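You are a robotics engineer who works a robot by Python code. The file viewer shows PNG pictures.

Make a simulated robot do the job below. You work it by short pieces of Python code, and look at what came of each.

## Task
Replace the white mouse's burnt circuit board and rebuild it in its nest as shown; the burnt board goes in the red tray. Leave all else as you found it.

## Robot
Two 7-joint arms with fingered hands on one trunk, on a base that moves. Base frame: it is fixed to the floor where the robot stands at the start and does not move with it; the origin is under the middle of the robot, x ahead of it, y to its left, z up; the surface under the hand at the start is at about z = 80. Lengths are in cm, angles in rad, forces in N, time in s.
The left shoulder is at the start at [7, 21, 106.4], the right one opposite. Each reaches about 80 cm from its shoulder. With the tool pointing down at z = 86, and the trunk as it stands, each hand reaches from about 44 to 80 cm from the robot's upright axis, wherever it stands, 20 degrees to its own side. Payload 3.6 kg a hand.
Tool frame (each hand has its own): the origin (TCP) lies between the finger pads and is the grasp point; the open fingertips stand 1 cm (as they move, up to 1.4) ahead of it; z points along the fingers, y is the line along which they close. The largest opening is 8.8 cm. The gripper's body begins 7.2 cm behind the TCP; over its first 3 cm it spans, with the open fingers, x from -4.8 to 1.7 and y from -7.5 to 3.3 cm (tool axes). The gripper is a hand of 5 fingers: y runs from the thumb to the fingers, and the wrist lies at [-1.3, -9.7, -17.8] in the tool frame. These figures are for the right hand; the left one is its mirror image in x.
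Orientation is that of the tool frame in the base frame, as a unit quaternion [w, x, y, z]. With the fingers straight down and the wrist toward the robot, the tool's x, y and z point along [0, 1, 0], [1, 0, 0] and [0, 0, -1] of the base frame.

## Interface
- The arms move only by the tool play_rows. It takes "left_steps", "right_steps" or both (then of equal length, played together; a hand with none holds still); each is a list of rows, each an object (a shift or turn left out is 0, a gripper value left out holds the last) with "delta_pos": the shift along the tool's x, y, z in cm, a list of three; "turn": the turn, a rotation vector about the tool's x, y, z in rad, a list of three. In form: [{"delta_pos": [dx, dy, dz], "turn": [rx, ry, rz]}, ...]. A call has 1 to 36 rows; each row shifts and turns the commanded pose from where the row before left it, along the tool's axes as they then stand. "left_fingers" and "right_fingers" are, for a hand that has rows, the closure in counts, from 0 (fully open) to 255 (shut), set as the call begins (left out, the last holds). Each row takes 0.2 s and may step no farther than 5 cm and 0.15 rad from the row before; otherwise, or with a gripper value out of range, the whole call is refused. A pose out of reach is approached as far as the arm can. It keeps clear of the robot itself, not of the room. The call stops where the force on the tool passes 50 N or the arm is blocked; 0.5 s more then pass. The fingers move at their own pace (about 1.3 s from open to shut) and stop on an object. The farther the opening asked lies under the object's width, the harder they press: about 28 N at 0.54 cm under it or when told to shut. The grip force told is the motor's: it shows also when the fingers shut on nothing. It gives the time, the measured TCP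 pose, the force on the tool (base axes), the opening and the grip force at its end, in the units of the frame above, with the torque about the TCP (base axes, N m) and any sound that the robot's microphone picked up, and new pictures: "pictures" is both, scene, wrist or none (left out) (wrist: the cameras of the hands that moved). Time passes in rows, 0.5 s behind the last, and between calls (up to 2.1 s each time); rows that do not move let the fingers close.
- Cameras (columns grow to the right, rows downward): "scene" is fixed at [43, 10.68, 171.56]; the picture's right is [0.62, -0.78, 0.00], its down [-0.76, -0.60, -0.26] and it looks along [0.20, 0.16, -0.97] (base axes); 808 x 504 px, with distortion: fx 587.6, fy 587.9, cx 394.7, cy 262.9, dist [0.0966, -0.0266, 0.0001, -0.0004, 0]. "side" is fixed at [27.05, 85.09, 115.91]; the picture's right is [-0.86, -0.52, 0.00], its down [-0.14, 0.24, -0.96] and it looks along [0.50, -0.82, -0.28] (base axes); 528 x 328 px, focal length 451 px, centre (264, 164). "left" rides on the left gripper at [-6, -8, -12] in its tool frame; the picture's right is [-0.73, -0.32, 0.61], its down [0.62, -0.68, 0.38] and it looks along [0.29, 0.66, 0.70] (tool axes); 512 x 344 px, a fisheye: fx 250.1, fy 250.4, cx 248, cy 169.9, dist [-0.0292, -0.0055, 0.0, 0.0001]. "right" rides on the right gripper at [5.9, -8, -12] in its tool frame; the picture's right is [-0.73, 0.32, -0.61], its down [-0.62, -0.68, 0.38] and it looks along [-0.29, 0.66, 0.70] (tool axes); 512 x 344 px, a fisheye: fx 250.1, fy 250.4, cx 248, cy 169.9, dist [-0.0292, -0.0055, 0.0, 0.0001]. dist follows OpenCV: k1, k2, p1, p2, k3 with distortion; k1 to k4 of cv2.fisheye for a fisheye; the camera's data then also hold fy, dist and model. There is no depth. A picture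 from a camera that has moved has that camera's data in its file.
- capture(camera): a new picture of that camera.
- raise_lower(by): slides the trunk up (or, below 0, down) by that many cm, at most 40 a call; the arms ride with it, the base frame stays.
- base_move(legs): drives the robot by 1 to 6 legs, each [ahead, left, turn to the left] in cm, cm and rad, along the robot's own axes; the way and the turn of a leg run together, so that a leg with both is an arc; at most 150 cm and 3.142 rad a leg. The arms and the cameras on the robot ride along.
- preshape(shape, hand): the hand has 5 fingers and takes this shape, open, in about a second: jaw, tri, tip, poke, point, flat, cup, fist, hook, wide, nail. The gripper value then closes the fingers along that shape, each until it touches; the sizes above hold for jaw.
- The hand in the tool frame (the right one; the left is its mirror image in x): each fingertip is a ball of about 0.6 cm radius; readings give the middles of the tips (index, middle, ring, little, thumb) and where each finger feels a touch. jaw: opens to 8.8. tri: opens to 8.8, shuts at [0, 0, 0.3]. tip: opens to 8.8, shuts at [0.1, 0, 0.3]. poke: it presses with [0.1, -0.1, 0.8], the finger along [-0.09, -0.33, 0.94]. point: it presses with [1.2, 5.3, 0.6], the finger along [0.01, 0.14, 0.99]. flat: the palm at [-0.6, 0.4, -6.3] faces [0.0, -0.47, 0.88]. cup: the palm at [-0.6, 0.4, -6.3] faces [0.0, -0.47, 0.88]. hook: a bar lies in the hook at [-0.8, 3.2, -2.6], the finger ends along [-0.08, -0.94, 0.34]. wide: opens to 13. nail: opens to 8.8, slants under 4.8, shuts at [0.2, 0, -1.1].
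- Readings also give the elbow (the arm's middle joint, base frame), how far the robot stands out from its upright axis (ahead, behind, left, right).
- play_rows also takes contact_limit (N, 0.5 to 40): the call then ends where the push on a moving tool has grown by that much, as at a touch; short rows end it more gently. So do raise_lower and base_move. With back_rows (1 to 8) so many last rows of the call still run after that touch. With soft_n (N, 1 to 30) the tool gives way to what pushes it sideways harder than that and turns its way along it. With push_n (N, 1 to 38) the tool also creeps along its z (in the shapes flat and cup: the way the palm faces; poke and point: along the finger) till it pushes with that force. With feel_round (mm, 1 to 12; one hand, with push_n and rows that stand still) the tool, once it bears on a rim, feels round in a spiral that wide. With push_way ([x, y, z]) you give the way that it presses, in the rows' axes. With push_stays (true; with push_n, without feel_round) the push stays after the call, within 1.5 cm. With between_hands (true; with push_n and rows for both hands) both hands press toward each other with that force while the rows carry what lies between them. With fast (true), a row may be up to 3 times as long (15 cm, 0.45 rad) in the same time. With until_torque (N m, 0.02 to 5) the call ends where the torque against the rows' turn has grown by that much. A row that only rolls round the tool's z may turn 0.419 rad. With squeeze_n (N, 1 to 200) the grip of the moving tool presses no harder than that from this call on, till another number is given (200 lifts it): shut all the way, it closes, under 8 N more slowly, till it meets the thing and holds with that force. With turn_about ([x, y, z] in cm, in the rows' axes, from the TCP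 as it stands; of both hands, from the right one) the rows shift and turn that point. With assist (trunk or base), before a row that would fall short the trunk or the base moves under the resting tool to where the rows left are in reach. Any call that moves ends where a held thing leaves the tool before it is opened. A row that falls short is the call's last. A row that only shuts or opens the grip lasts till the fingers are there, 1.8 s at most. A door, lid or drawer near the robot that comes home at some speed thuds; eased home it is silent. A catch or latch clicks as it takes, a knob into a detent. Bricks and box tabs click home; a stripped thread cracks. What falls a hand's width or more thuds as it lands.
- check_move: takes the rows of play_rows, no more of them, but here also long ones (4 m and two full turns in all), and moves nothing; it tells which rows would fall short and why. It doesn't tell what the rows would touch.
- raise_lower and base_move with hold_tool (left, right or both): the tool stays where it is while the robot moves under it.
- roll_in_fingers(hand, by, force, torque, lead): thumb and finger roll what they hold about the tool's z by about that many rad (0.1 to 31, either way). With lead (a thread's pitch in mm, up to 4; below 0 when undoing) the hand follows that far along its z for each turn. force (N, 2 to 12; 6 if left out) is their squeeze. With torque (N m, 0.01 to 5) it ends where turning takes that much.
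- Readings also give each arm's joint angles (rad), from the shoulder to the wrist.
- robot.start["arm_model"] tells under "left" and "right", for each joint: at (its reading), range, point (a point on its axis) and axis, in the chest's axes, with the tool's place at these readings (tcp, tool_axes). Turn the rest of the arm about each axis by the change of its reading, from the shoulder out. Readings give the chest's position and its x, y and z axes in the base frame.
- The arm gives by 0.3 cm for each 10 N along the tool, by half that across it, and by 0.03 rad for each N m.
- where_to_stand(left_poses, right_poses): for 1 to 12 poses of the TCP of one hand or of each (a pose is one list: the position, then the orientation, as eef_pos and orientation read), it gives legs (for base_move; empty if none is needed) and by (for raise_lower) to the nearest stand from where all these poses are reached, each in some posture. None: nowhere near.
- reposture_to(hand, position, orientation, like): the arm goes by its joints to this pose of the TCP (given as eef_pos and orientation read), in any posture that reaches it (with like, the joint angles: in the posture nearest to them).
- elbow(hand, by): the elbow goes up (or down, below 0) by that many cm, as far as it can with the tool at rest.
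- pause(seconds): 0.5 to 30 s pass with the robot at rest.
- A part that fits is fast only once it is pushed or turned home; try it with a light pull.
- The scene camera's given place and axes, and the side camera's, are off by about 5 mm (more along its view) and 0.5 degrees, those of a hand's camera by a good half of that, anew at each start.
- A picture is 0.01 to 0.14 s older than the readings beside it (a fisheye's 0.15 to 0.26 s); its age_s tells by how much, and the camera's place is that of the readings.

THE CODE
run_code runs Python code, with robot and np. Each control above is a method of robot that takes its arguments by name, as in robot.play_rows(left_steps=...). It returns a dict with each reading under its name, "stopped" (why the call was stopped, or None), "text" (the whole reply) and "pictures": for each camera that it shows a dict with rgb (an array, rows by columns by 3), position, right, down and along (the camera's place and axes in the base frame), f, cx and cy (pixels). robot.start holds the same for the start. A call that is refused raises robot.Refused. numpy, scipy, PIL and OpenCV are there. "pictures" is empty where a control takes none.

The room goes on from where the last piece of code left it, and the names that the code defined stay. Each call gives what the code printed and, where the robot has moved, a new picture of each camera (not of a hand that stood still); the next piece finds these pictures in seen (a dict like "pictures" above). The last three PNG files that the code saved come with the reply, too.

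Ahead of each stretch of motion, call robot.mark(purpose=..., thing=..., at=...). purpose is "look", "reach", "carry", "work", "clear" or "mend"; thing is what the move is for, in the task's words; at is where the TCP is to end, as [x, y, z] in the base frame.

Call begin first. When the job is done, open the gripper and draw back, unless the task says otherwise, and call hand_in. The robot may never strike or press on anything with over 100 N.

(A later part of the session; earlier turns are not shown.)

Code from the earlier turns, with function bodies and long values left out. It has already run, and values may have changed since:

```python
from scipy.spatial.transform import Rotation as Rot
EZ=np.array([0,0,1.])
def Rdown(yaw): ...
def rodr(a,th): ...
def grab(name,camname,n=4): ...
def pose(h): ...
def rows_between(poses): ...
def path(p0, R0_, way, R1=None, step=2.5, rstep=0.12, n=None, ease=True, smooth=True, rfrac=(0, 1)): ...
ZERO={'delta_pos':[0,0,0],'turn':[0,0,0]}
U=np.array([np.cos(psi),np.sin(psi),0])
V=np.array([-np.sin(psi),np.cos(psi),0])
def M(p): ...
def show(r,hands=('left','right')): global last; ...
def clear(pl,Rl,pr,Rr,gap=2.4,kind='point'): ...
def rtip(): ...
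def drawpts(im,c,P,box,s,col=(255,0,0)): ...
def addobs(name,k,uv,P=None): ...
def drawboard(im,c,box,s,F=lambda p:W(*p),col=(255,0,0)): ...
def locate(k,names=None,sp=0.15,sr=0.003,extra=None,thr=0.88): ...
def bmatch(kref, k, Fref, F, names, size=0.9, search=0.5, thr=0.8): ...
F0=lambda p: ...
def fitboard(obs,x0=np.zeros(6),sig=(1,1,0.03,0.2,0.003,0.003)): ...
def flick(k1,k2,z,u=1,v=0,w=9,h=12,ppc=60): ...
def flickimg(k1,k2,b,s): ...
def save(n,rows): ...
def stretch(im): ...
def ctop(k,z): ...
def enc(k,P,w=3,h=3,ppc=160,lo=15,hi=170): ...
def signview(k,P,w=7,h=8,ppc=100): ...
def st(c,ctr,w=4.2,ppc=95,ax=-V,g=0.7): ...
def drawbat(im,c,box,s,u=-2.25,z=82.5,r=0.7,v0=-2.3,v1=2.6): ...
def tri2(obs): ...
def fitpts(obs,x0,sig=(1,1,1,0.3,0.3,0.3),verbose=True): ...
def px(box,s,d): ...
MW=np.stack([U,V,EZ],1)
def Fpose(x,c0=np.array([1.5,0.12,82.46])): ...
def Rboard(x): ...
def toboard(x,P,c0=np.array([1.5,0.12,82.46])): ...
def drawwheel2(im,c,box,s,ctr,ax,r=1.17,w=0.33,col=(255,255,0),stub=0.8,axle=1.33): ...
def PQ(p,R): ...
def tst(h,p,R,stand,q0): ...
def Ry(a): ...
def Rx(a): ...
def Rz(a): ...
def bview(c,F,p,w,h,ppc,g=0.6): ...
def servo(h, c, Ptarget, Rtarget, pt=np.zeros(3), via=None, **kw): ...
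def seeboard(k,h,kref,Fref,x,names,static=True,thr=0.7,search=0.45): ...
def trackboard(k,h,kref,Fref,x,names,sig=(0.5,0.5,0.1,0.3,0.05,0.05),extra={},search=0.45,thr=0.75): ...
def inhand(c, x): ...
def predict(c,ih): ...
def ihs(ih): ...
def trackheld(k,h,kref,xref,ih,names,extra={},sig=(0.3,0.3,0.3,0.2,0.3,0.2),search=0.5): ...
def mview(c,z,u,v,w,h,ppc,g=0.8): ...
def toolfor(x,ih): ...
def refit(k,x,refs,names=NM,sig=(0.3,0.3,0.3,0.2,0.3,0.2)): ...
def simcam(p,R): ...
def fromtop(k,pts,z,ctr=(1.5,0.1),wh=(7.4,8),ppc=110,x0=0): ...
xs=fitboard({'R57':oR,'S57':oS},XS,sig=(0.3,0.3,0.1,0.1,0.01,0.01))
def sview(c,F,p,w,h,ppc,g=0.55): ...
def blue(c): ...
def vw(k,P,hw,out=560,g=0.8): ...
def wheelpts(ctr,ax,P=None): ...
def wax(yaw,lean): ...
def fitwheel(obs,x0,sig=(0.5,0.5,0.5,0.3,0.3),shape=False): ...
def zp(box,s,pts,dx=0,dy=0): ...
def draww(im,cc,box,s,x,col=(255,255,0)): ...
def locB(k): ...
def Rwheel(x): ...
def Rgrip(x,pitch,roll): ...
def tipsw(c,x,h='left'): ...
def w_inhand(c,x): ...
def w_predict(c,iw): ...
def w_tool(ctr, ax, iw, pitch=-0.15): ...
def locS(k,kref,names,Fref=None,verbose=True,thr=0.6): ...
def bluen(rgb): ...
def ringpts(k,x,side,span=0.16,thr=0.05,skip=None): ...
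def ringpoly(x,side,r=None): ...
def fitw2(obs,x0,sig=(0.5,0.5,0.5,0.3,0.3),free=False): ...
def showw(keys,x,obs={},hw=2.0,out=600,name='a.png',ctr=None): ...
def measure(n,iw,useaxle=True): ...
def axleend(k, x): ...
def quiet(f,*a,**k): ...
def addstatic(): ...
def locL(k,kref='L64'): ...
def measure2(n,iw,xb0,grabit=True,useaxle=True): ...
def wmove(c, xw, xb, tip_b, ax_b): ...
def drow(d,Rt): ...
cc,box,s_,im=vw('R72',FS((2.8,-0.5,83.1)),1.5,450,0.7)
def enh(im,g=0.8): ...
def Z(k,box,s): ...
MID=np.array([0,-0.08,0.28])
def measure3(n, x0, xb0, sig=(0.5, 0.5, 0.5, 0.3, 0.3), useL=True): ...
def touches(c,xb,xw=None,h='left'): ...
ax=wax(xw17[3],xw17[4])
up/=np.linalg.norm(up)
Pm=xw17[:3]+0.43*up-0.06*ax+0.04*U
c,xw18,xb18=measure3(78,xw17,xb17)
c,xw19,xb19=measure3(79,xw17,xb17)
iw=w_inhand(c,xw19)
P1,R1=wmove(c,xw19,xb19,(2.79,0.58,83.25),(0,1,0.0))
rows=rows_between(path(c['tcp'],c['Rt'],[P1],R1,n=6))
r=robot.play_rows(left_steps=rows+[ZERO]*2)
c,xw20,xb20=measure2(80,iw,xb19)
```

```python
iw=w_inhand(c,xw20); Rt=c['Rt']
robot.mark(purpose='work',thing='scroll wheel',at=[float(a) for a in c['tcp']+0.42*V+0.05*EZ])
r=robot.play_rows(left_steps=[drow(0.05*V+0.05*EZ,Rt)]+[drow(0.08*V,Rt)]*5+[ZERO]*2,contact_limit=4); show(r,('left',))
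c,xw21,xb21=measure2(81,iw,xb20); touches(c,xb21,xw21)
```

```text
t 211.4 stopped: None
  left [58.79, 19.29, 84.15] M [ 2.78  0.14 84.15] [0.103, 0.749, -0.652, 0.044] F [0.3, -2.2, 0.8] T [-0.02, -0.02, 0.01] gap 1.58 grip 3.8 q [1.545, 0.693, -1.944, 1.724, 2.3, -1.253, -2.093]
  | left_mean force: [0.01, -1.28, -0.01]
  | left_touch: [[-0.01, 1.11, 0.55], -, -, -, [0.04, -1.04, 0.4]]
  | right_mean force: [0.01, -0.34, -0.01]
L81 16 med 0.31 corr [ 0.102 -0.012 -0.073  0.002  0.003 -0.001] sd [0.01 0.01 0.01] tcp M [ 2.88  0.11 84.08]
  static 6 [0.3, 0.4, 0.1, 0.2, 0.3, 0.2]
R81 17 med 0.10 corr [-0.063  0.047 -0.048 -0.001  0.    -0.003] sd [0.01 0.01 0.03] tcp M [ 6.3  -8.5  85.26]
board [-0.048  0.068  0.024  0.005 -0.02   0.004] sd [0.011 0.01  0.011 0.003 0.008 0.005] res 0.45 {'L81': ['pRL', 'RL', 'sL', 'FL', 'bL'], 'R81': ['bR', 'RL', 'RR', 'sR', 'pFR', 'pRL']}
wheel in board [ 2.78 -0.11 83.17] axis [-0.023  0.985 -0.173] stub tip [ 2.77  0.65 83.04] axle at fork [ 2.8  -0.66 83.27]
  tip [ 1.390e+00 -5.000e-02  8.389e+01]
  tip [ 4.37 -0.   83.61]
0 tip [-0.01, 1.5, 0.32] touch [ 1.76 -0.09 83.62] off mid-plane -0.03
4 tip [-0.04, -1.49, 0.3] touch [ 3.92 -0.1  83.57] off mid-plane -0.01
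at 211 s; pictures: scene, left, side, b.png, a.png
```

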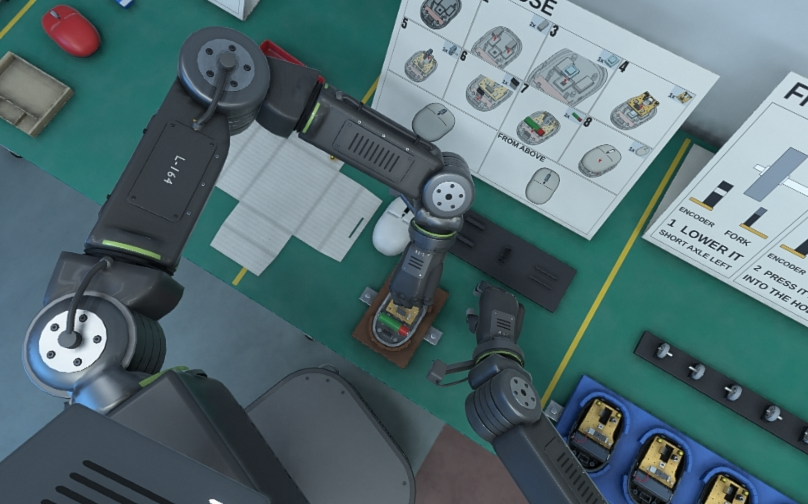

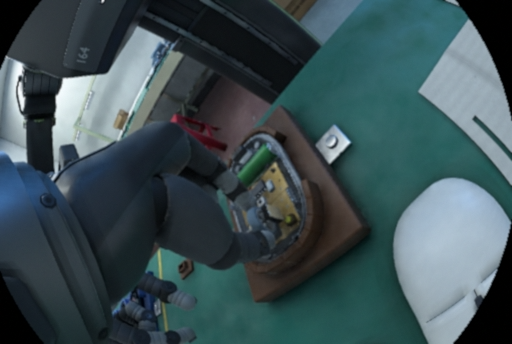

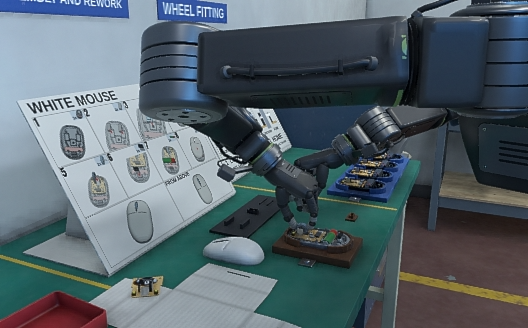

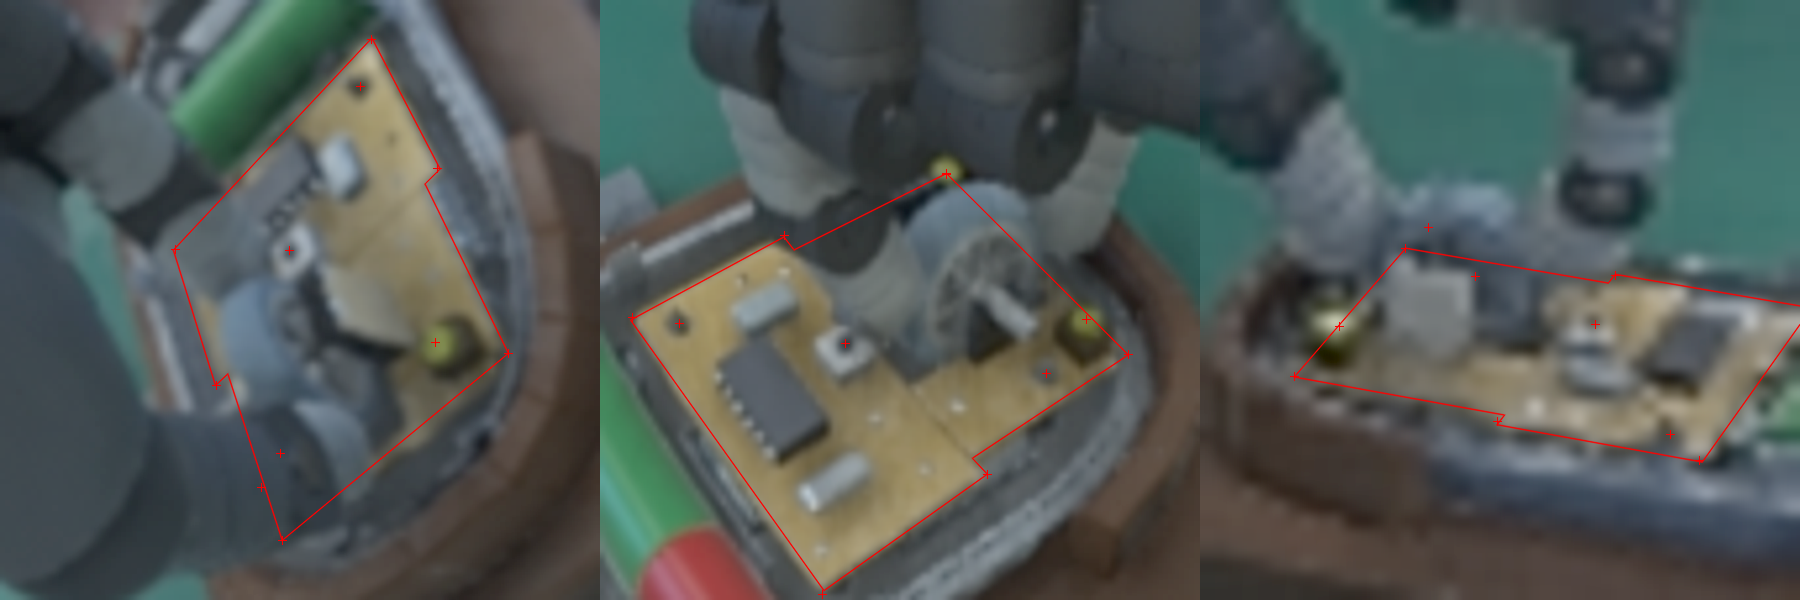

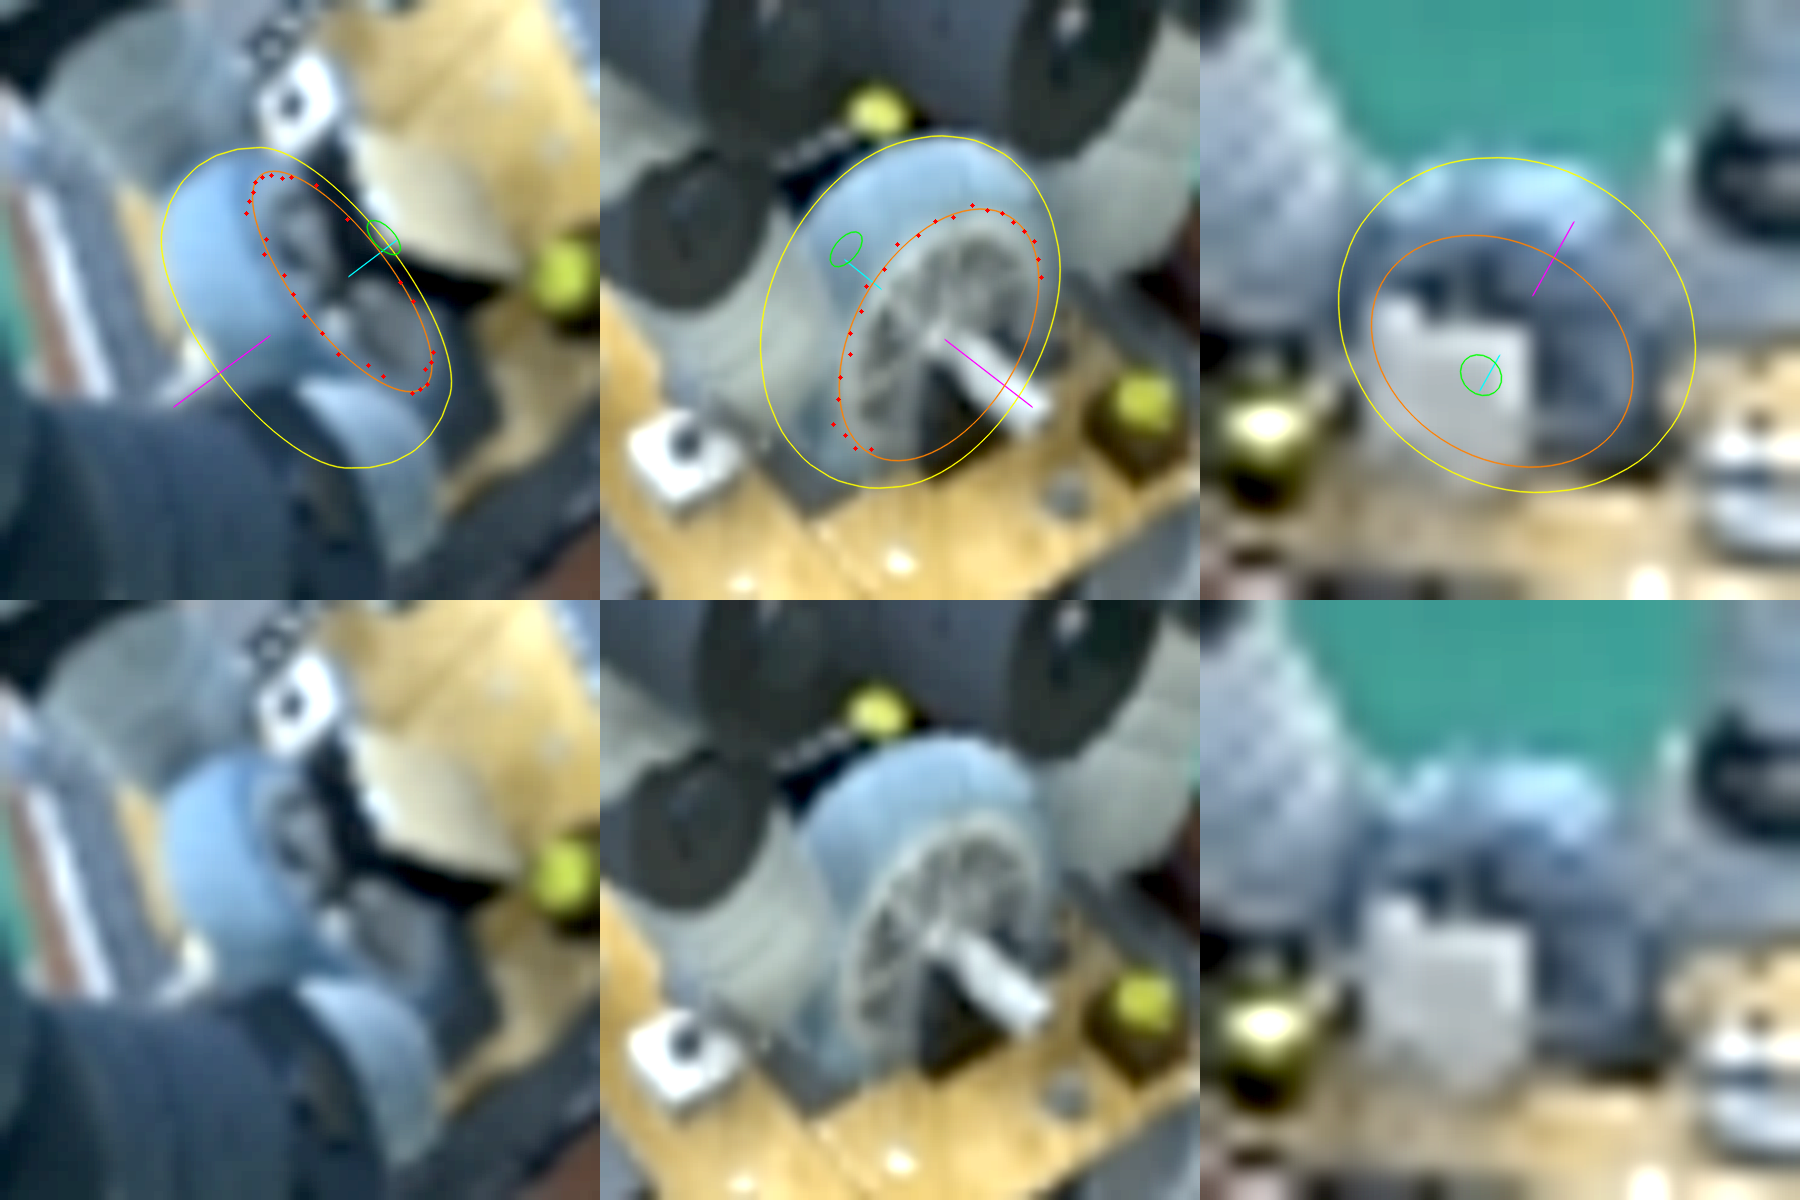

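```python
R1=rodr(U,0.07)@c['Rt']; Pw=xw21[:3]
P1=Pw+rodr(U,0.07)@(c['tcp']-Pw)-0.13*V+0.11*EZ
print((M(P1)-M(c['tcp'])).round(2))
robot.mark(purpose='mend',thing='scroll wheel',at=[float(a) for a in P1])
r=robot.play_rows(left_steps=rows_between(path(c['tcp'],c['Rt'],[c['tcp']-0.12*V,P1],R1,n=4,rfrac=(0.3,1)))+[ZERO]*2); show(r,('left',))
c,xw22,xb22=measure2(82,iw,xb21); touches(c,xb22,xw22)
```

```text
[ 0.   -0.19  0.12]
t 212.7 stopped: None
  left [58.75, 19.25, 84.21] M [ 2.73  0.1  84.21] [0.08, 0.752, -0.654, 0.017] F [-0.2, 0.3, 0.1] T [-0.03, 0.03, 0.02] gap 1.59 grip 3.7 q [1.559, 0.651, -1.957, 1.703, 2.297, -1.285, -2.03]
  | left_mean force: [0.33, -0.59, -0.39]
  | left_touch: [[0.06, 1.07, 0.51], -, -, -, [-0.04, -1.07, 0.47]]
  | right_mean force: [0.37, -0.07, -0.09]
L82 16 med 0.36 corr [ 0.031 -0.03  -0.008 -0.003 -0.     0.   ] sd [0.01 0.01 0.02] tcp M [2.76e+00 7.00e-02 8.42e+01]
  static 6 [0.4, 1.7, 0.3, 0.1, 0.3, 0.4]
R82 16 med 0.10 corr [-0.054  0.03  -0.045 -0.001  0.    -0.003] sd [0.01 0.01 0.03] tcp M [ 6.32 -8.49 85.26]
board [-0.107  0.062  0.008  0.01  -0.004 -0.   ] sd [0.01  0.01  0.012 0.003 0.008 0.005] res 0.3 {'L82': ['pRL', 'RL', 'sL', 'FL', 'bL'], 'R82': ['bR', 'RL', 'RR', 'sR', 'pFR', 'pRL']}
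wheel in board [ 2.720e+00 -1.000e-02  8.327e+01] axis [-0.028  1.     0.003] stub tip [ 2.7   0.76 83.27] axle at fork [ 2.74 -0.57 83.27]
  tip [ 1.340e+00 -5.000e-02  8.402e+01]
  tip [ 4.320e+00 -1.000e-02  8.375e+01]
0 tip [-0.01, 1.5, 0.32] touch [ 1.75 -0.14 83.8 ] off mid-plane 0.00
4 tip [-0.04, -1.49, 0.3] touch [ 3.880e+00 -3.000e-02  8.362e+01] off mid-plane -0.04
at 213 s; pictures: scene, left, side, b.png, a.png
```

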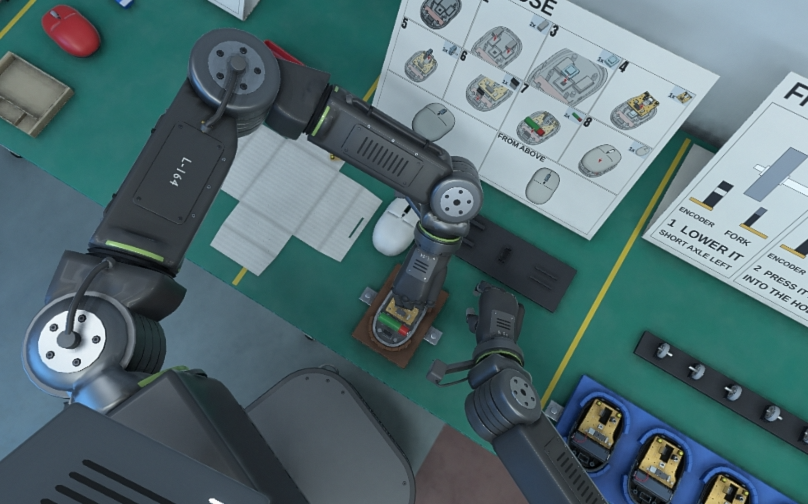

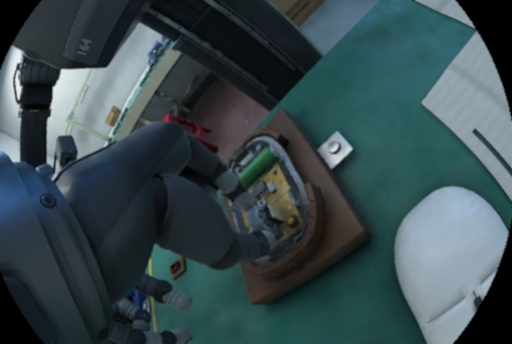

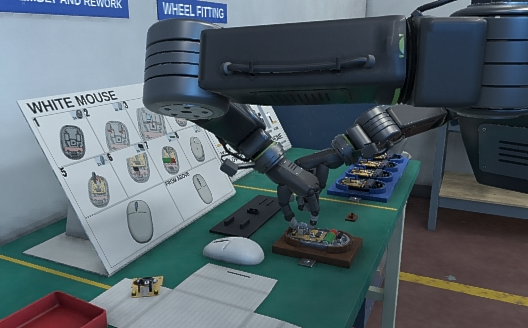

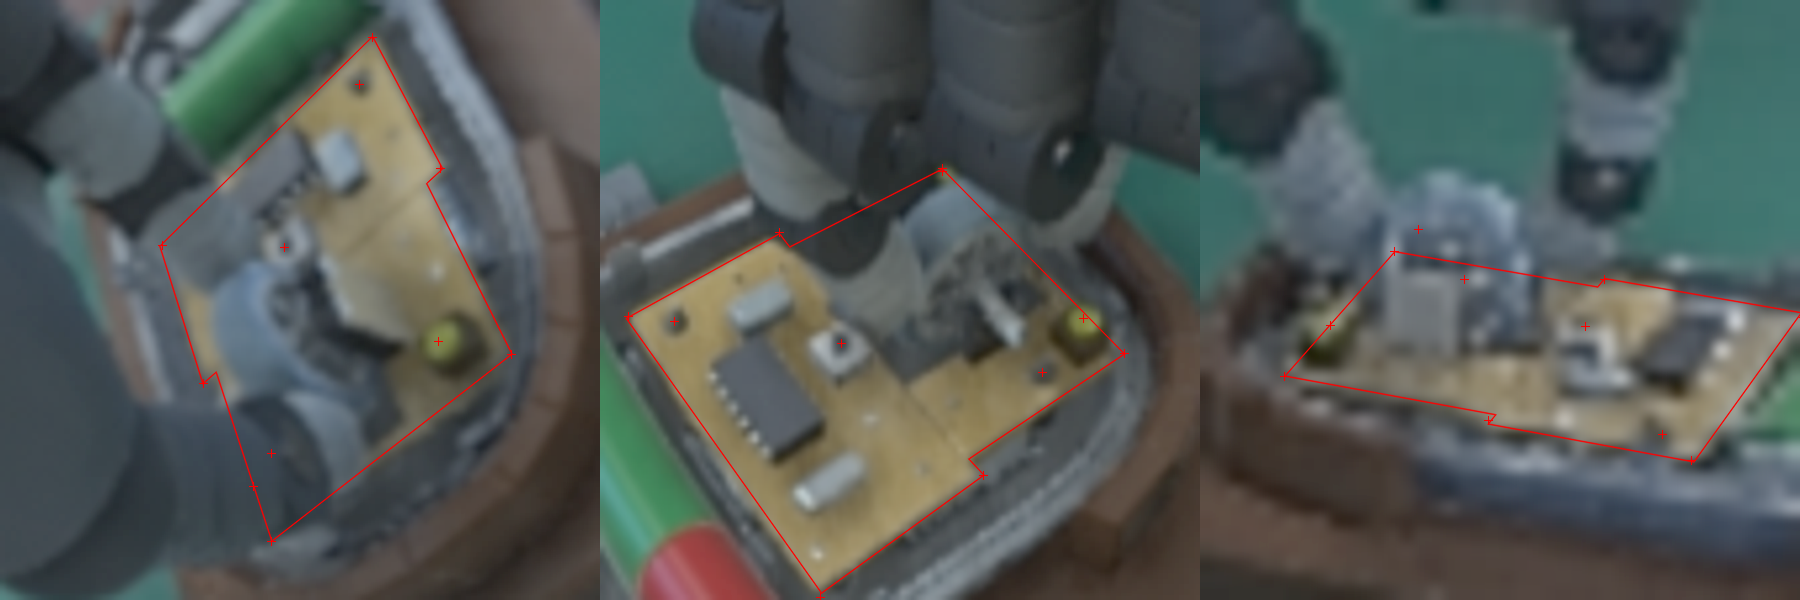

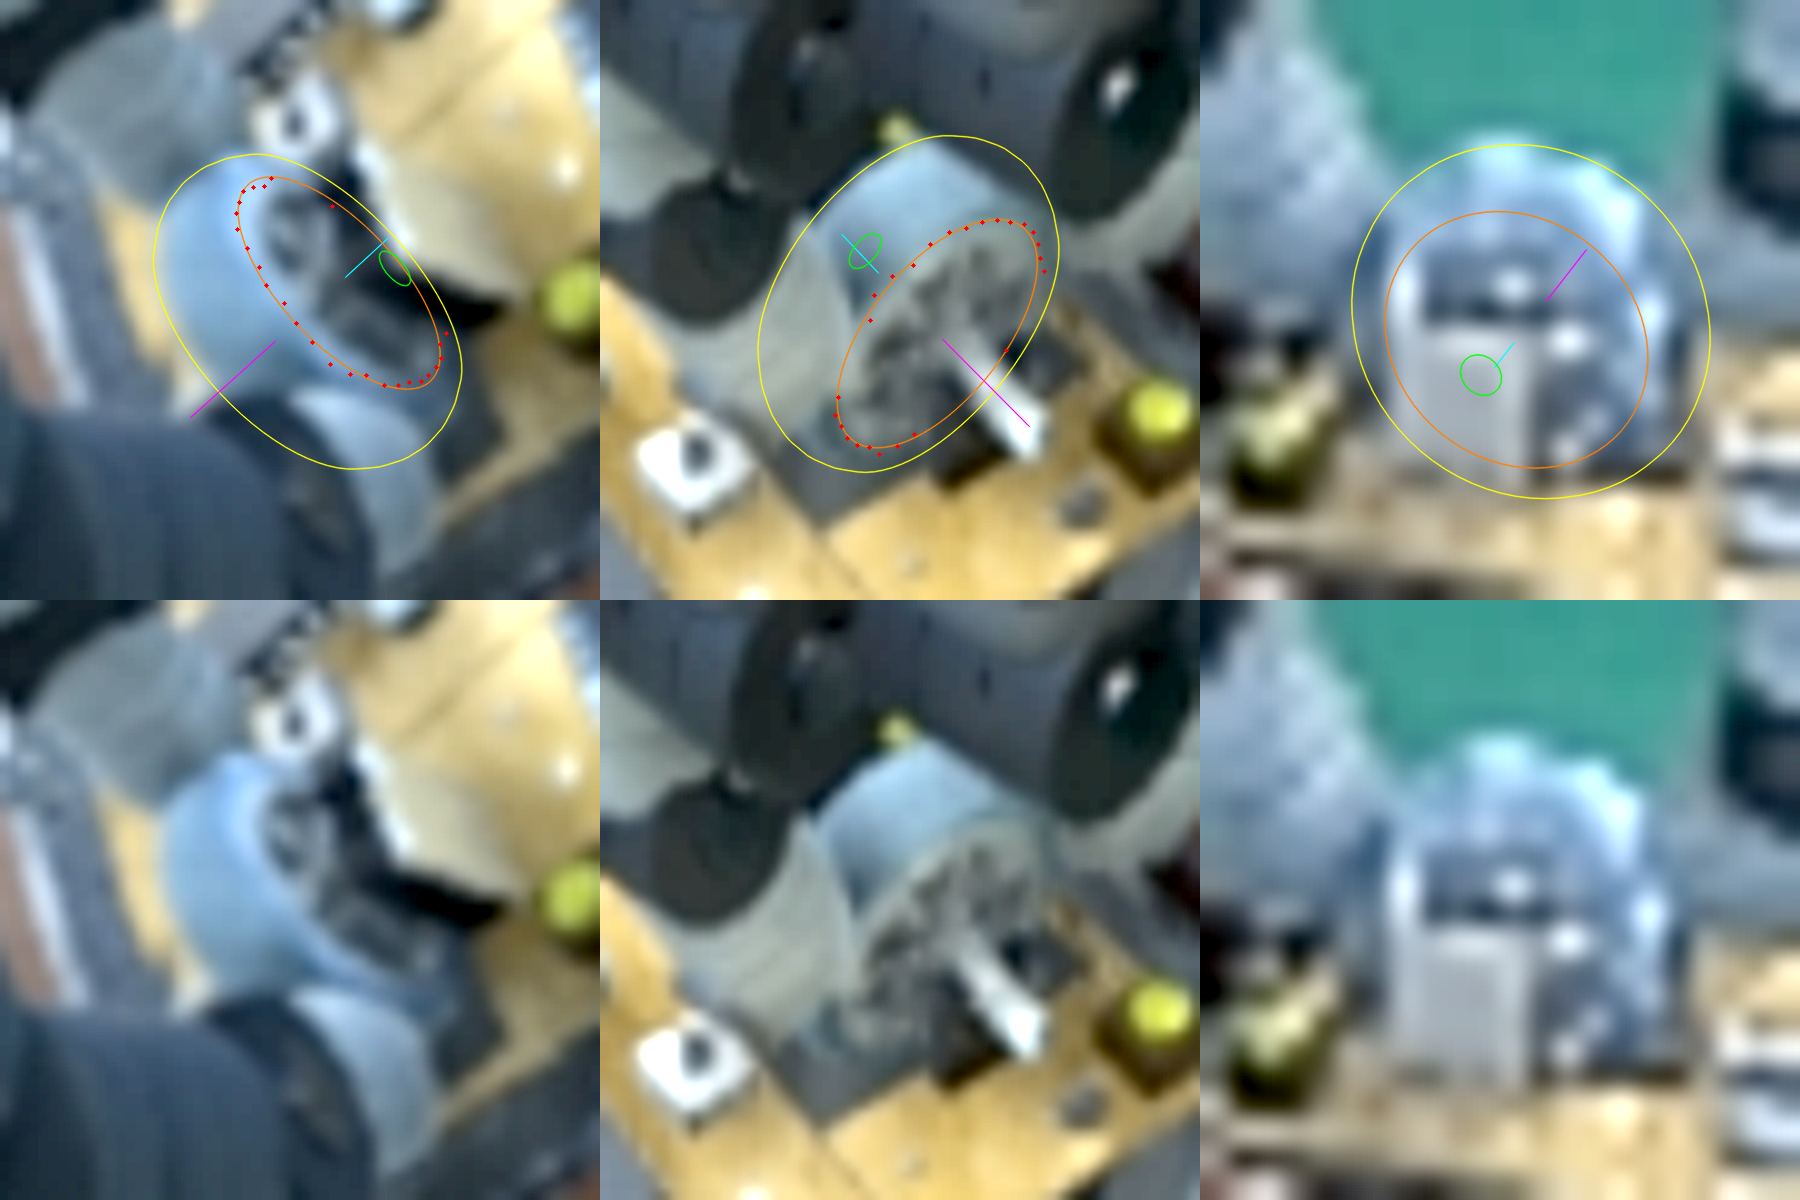

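```python
iw=w_inhand(c,xw22); Rt=c['Rt']
robot.mark(purpose='work',thing='scroll wheel',at=[float(a) for a in c['tcp']+0.3*V-0.1*EZ])
r=robot.play_rows(left_steps=[drow(0.07*V-0.05*EZ+0.02*U,Rt)]*3+[drow(0.07*V,Rt)]*2+[ZERO]*2,contact_limit=5); show(r,('left',))
c,xw23,xb23=measure2(83,iw,xb22); touches(c,xb23,xw23)
```

```text
t 214.3 stopped: None
  left [58.77, 19.38, 83.87] M [ 2.77  0.23 83.87] [0.08, 0.752, -0.654, 0.018] F [-1.0, -3.2, 3.0] T [-0.03, 0.01, 0.0] gap 1.6 grip 4.1 q [1.555, 0.66, -1.957, 1.703, 2.293, -1.288, -2.039]
  | left_mean force: [0.16, -3.64, 2.45]
  | left_touch: [[-0.03, 1.16, 0.49], -, -, -, [0.02, -0.98, 0.4]]
  | right_mean force: [-0.43, 0.18, 0.1]
L83 14 med 0.36 corr [ 0.082  0.077  0.178  0.    -0.     0.002] sd [0.01 0.01 0.01] tcp M [ 2.86  0.3  84.05]
  static 5 [0.9, 0.0, 0.1, 0.4, 0.4]
R83 17 med 0.13 corr [-0.113 -0.076 -0.032 -0.001  0.001 -0.003] sd [0.01 0.01 0.03] tcp M [ 6.27 -8.56 85.29]
board [-0.048  0.078  0.019  0.01  -0.011 -0.001] sd [0.011 0.011 0.013 0.003 0.008 0.006] res 0.38 {'L83': ['pRL', 'RL', 'sL', 'bL'], 'R83': ['bR', 'RL', 'RR', 'sR', 'pFR', 'pRL']}
wheel in board [2.760e+00 6.000e-02 8.321e+01] axis [-0.026  1.     0.01 ] stub tip [ 2.74  0.83 83.22] axle at fork [ 2.77 -0.5  83.21]
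  tip [ 1.34  0.15 83.88]
  tip [4.400e+00 5.000e-02 8.363e+01]
0 tip [-0.01, 1.55, 0.3] touch [ 1.71  0.15 83.65] off mid-plane 0.13
4 tip [0.12, -1.52, 0.27] touch [ 3.85  0.13 83.54] off mid-plane -0.06
at 214 s; pictures: scene, side, b.png, a.png
```

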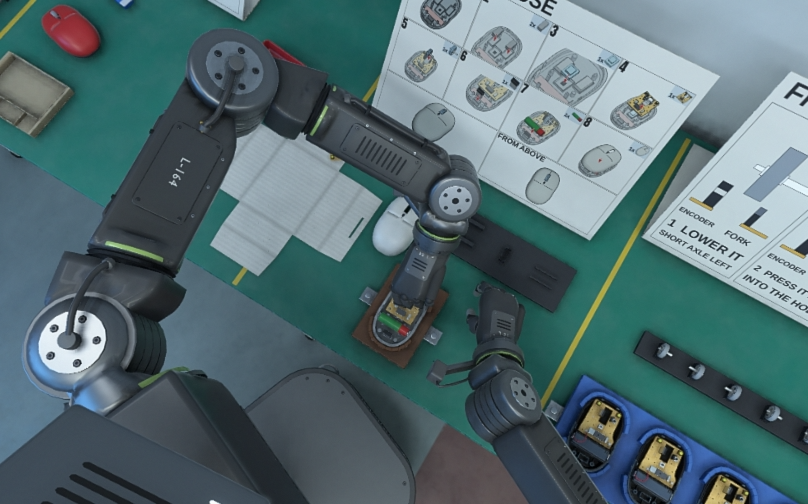

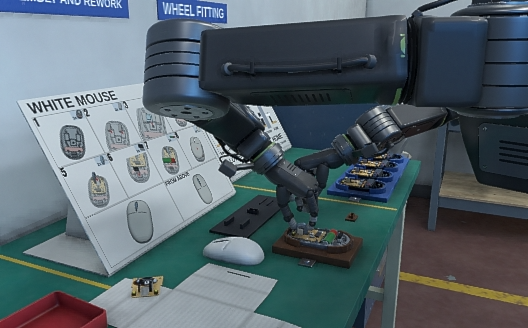

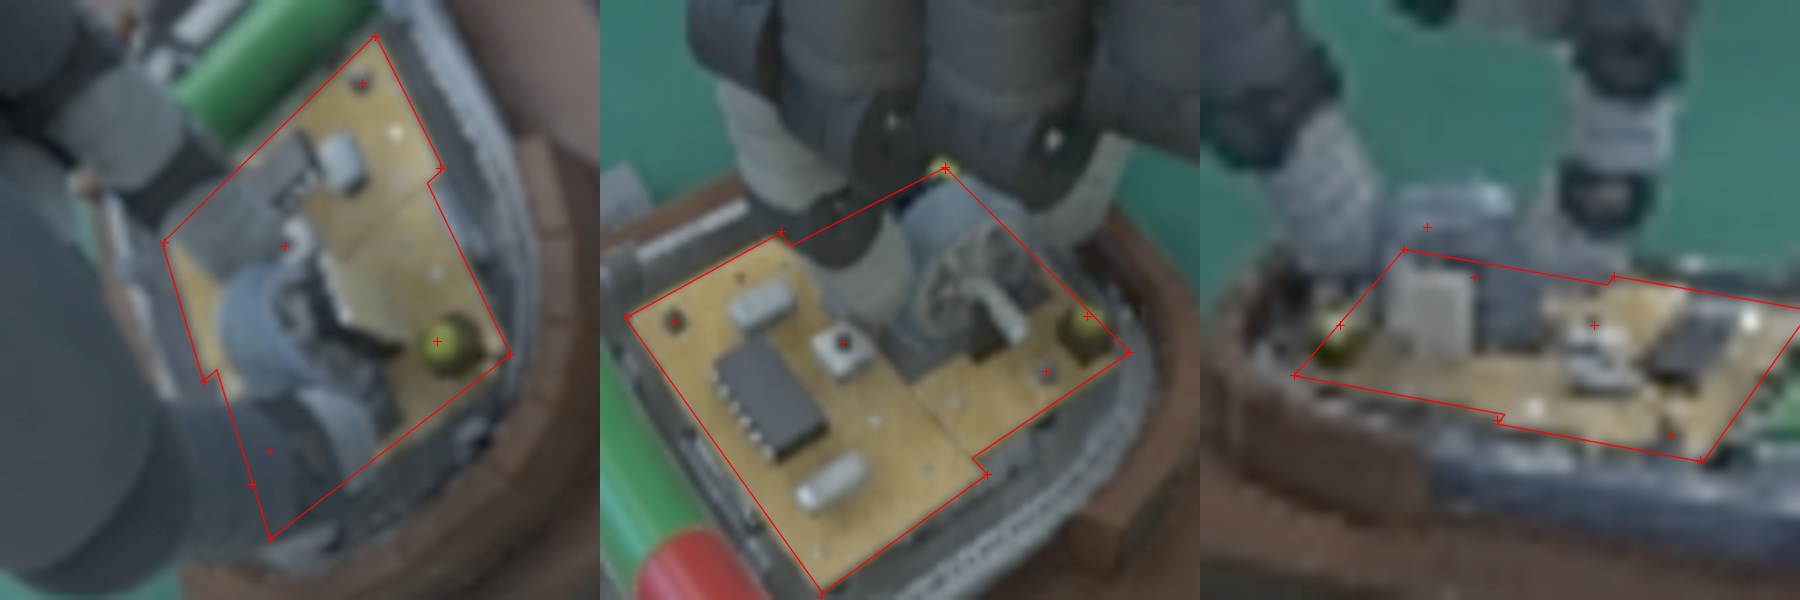

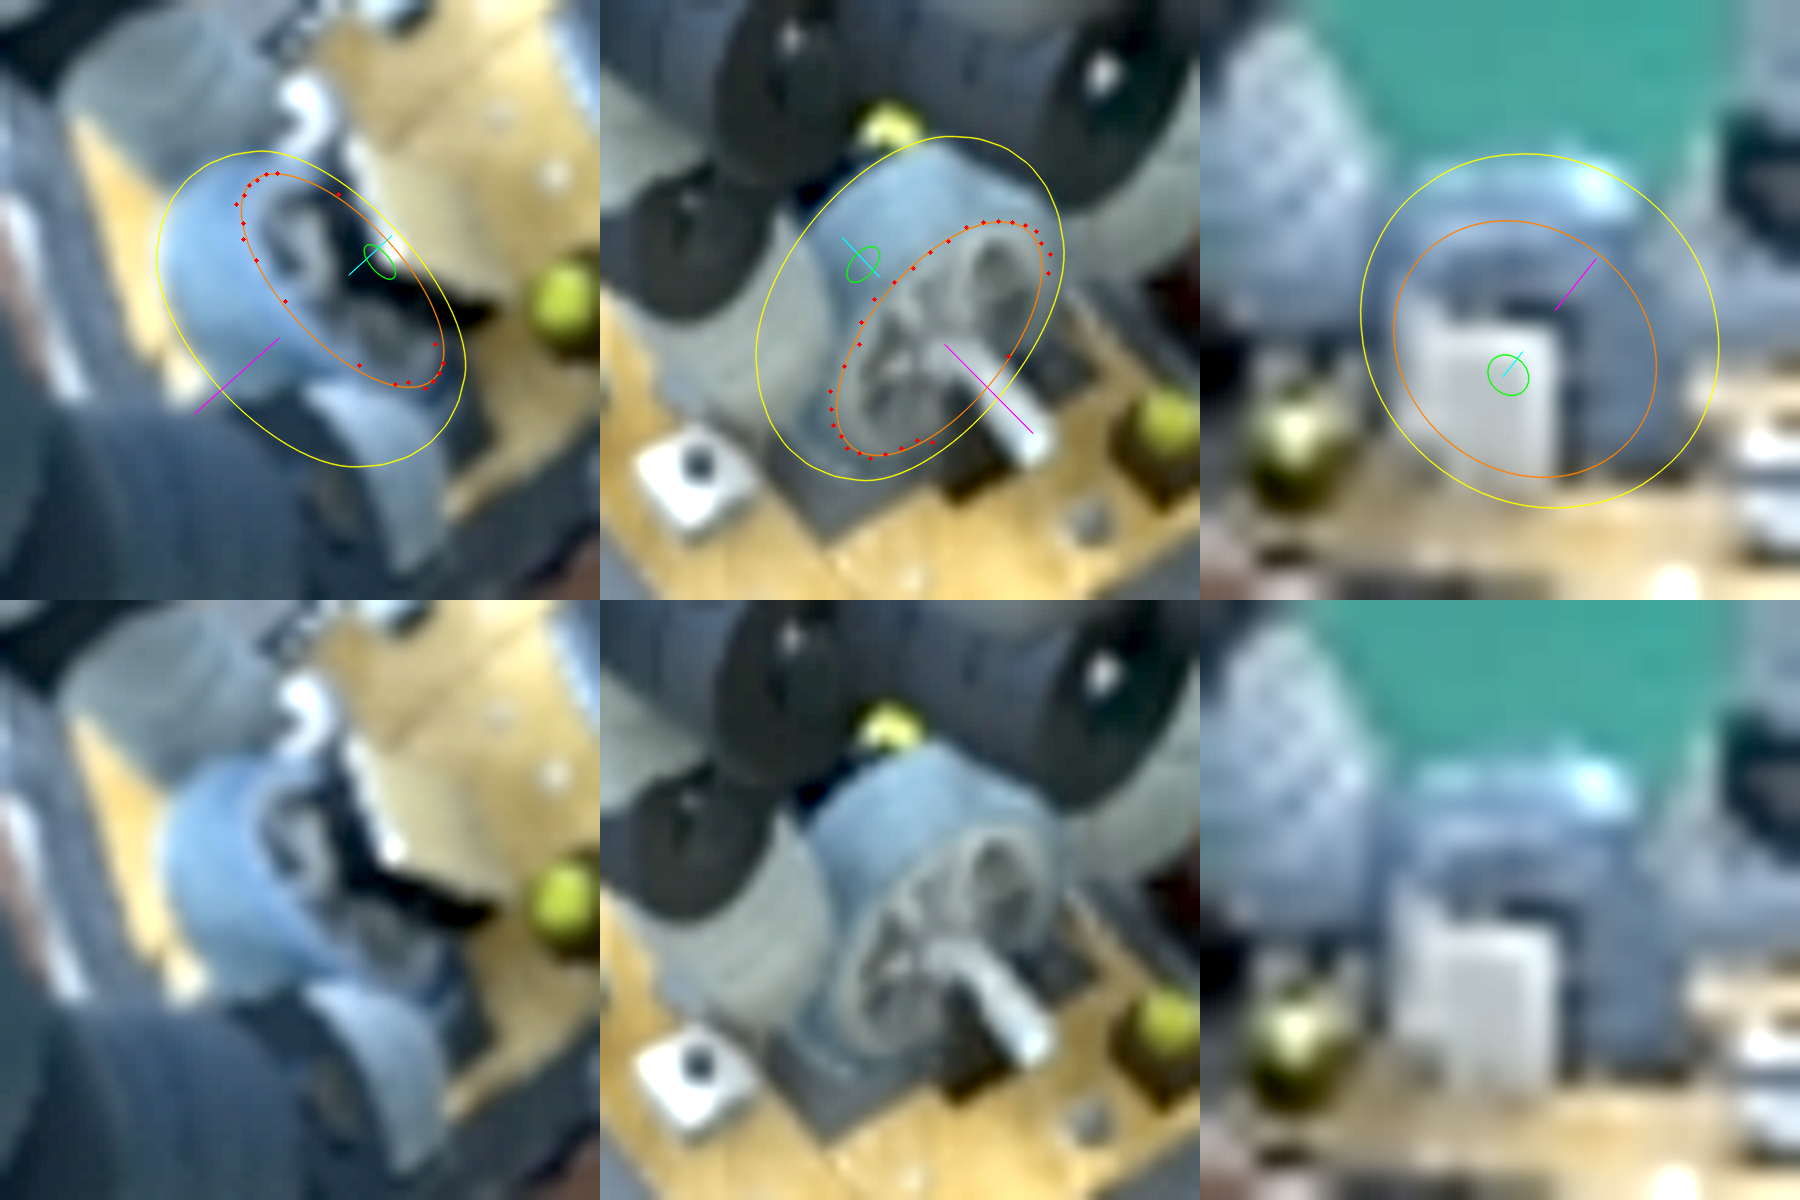

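```python
RX=Rdown(0.12+xs[3]*0-np.pi/2)
print('board yaw',xb23[3],xs)
MIDX=np.array([0.03,0.0,0.32])
Pm=Fpose(xb23)((2.74,-0.06,83.37+0.75)); P1=Pm-RX@MIDX
p0=c['tcp']
ps=path(p0,c['Rt'],[p0+0.9*EZ,P1+0.55*EZ,P1],RX,n=16,rfrac=(0.15,0.92))
rows=[ZERO]*3+rows_between(ps)
print(max(np.linalg.norm(r_['turn']) for r_ in rows))
for p_,R_ in ps[::2]: print([toboard(xb23,p_+R_@np.array(t)).round(2) for t in ([0.09,2.05,0.38],[0,-2.05,0.3])])
print(robot.check_move(left_steps=rows)['text'][:300])
print(clear(P1,RX,*pose('right'),kind='tip'))
```

```text
board yaw 0.009519958469107916 [-0.09586933  0.04193309 -0.00558644 -0.00103837 -0.00376157  0.00084103]
0.16531337741129293
[array([8.300e-01, 4.000e-02, 8.386e+01]), array([ 4.92,  0.16, 83.53])]
[array([8.300e-01, 4.000e-02, 8.399e+01]), array([ 4.92,  0.16, 83.66])]
[array([ 0.85, -0.14, 84.17]), array([ 4.91,  0.34, 83.84])]
[array([ 1.03, -0.72, 84.39]), array([ 4.78,  0.92, 84.09])]
[array([ 1.39, -1.29, 84.6 ]), array([ 4.42,  1.47, 84.38])]
[array([ 1.81, -1.83, 84.67]), array([ 3.8 ,  1.75, 84.56])]
[array([ 2.32, -2.08, 84.4 ]), array([ 3.19,  1.92, 84.42])]
[array([ 2.78, -2.11, 84.16]), array([ 2.73,  1.99, 84.29])]
[array([ 2.78, -2.11, 84.04]), array([ 2.73,  1.99, 84.16])]
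every row is in reach
left fingertips at the last pose, as now bent (base frame): [[58.8, 17.9, 84.2], [59.2, 19.6, 89.1], [60.6, 20.1, 89.7], [61.6, 20.3, 90.2], [58.5, 20.8, 84.2]]
{'all': (np.float64(4.9), np.int64(3), 1), 'cam': (np.float64(12.6), np.int64(4), 4), 'body': (np.float64(4.9), np.int64(3), 1)}
at 214 s; pictures: scene, side
```

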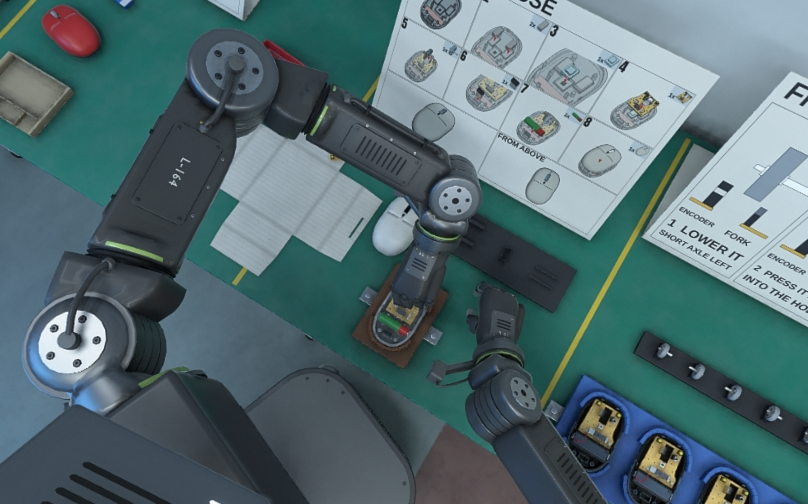

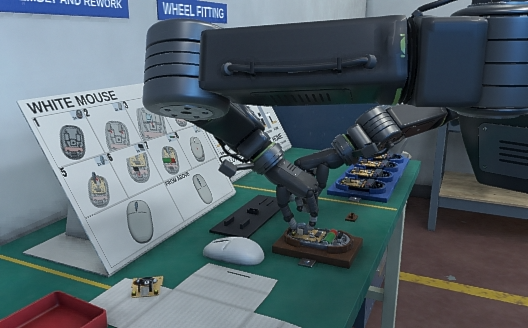

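```python
def arc(p0,R0,P1,R1,h,n,r0=0.15,r1=0.88,ev=0.28):
    # rise by h, turn and travel while up, come down
    rv=Rot.from_matrix(R0.T@R1).as_rotvec(); out=[]; top=max(p0[2],P1[2])+h
    sm=lambda t:(lambda u:u*u*(3-2*u))(np.clip(t,0,1))
    for t in np.linspace(0,1,n+1):
        s=np.clip((t-r0)/(r1-r0),0,1); s=0.6*s+0.4*sm(s); p=p0+(P1-p0)*s
        p[2]=p0[2]+(top-p0[2])*sm(t/ev)+(P1[2]-top)*sm((t-1+ev)/ev)
        out.append((p,R0@Rot.from_rotvec(rv*s).as_matrix()))
    return out
P1=Fpose(xb23)((2.74,-0.06,83.37+0.9))-RX@MIDX
ps=arc(p0,c['Rt'],P1,RX,1.2,19,ev=0.22)
rows=[ZERO]*3+rows_between(ps)
print(max(np.linalg.norm(r_['turn']) for r_ in rows), robot.check_move(left_steps=rows)['text'][:40])
robot.mark(purpose='reach',thing='scroll wheel',at=[float(a) for a in P1])
r=robot.play_rows(left_steps=rows,left_fingers=168); show(r,('left',))
print(r['left_fingertips'])
grab('L84','left',n=8); grab('R84','right',n=8); grab('D84','side',n=6)
c=locate('L84'); locate('R84')
ims=[]
for k in ('L84','R84','D84'):
    cc,b2,s2,im=vw(k,Fpose(xb23)((2.4,0.1,83.1)),3.8,600,0.7); drawboard(im,cc,b2,s2,Fpose(xb23)); draww(im,cc,b2,s2,xw23); ims.append(im)
save('a.png',[ims,[Z(k,box,s_) for k in ('R74','R82','R83','R84')]])
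```

```text
0.1344436176771906 every row is in reach
left fingertips at
t 220.4 stopped: None
  left [58.78, 19.3, 84.53] M [ 2.77  0.15 84.53] [-0.003, 0.998, 0.059, 0.0] F [-0.4, 0.2, -0.3] T [-0.02, 0.03, -0.04] gap 2.8 grip 0.1 q [1.696, 0.958, -2.143, 2.236, 1.225, -0.522, 0.147]
[[0.04, 2.04, 0.41], [0.72, -0.33, -4.03], [2.12, -0.62, -4.69], [3.12, -0.69, -5.25], [0.12, -2.23, 0.31]]
L84 7 med 0.32 corr [-0.021  0.085  0.127  0.001 -0.002 -0.003] sd [0.01 0.01 0.03] tcp M [ 2.76  0.24 84.66]
R84 19 med 0.10 corr [-0.042  0.037 -0.153 -0.001  0.001 -0.002] sd [0.01 0.01 0.03] tcp M [ 6.32 -8.48 85.26]
at 220 s; pictures: scene, left, side, a.png
```

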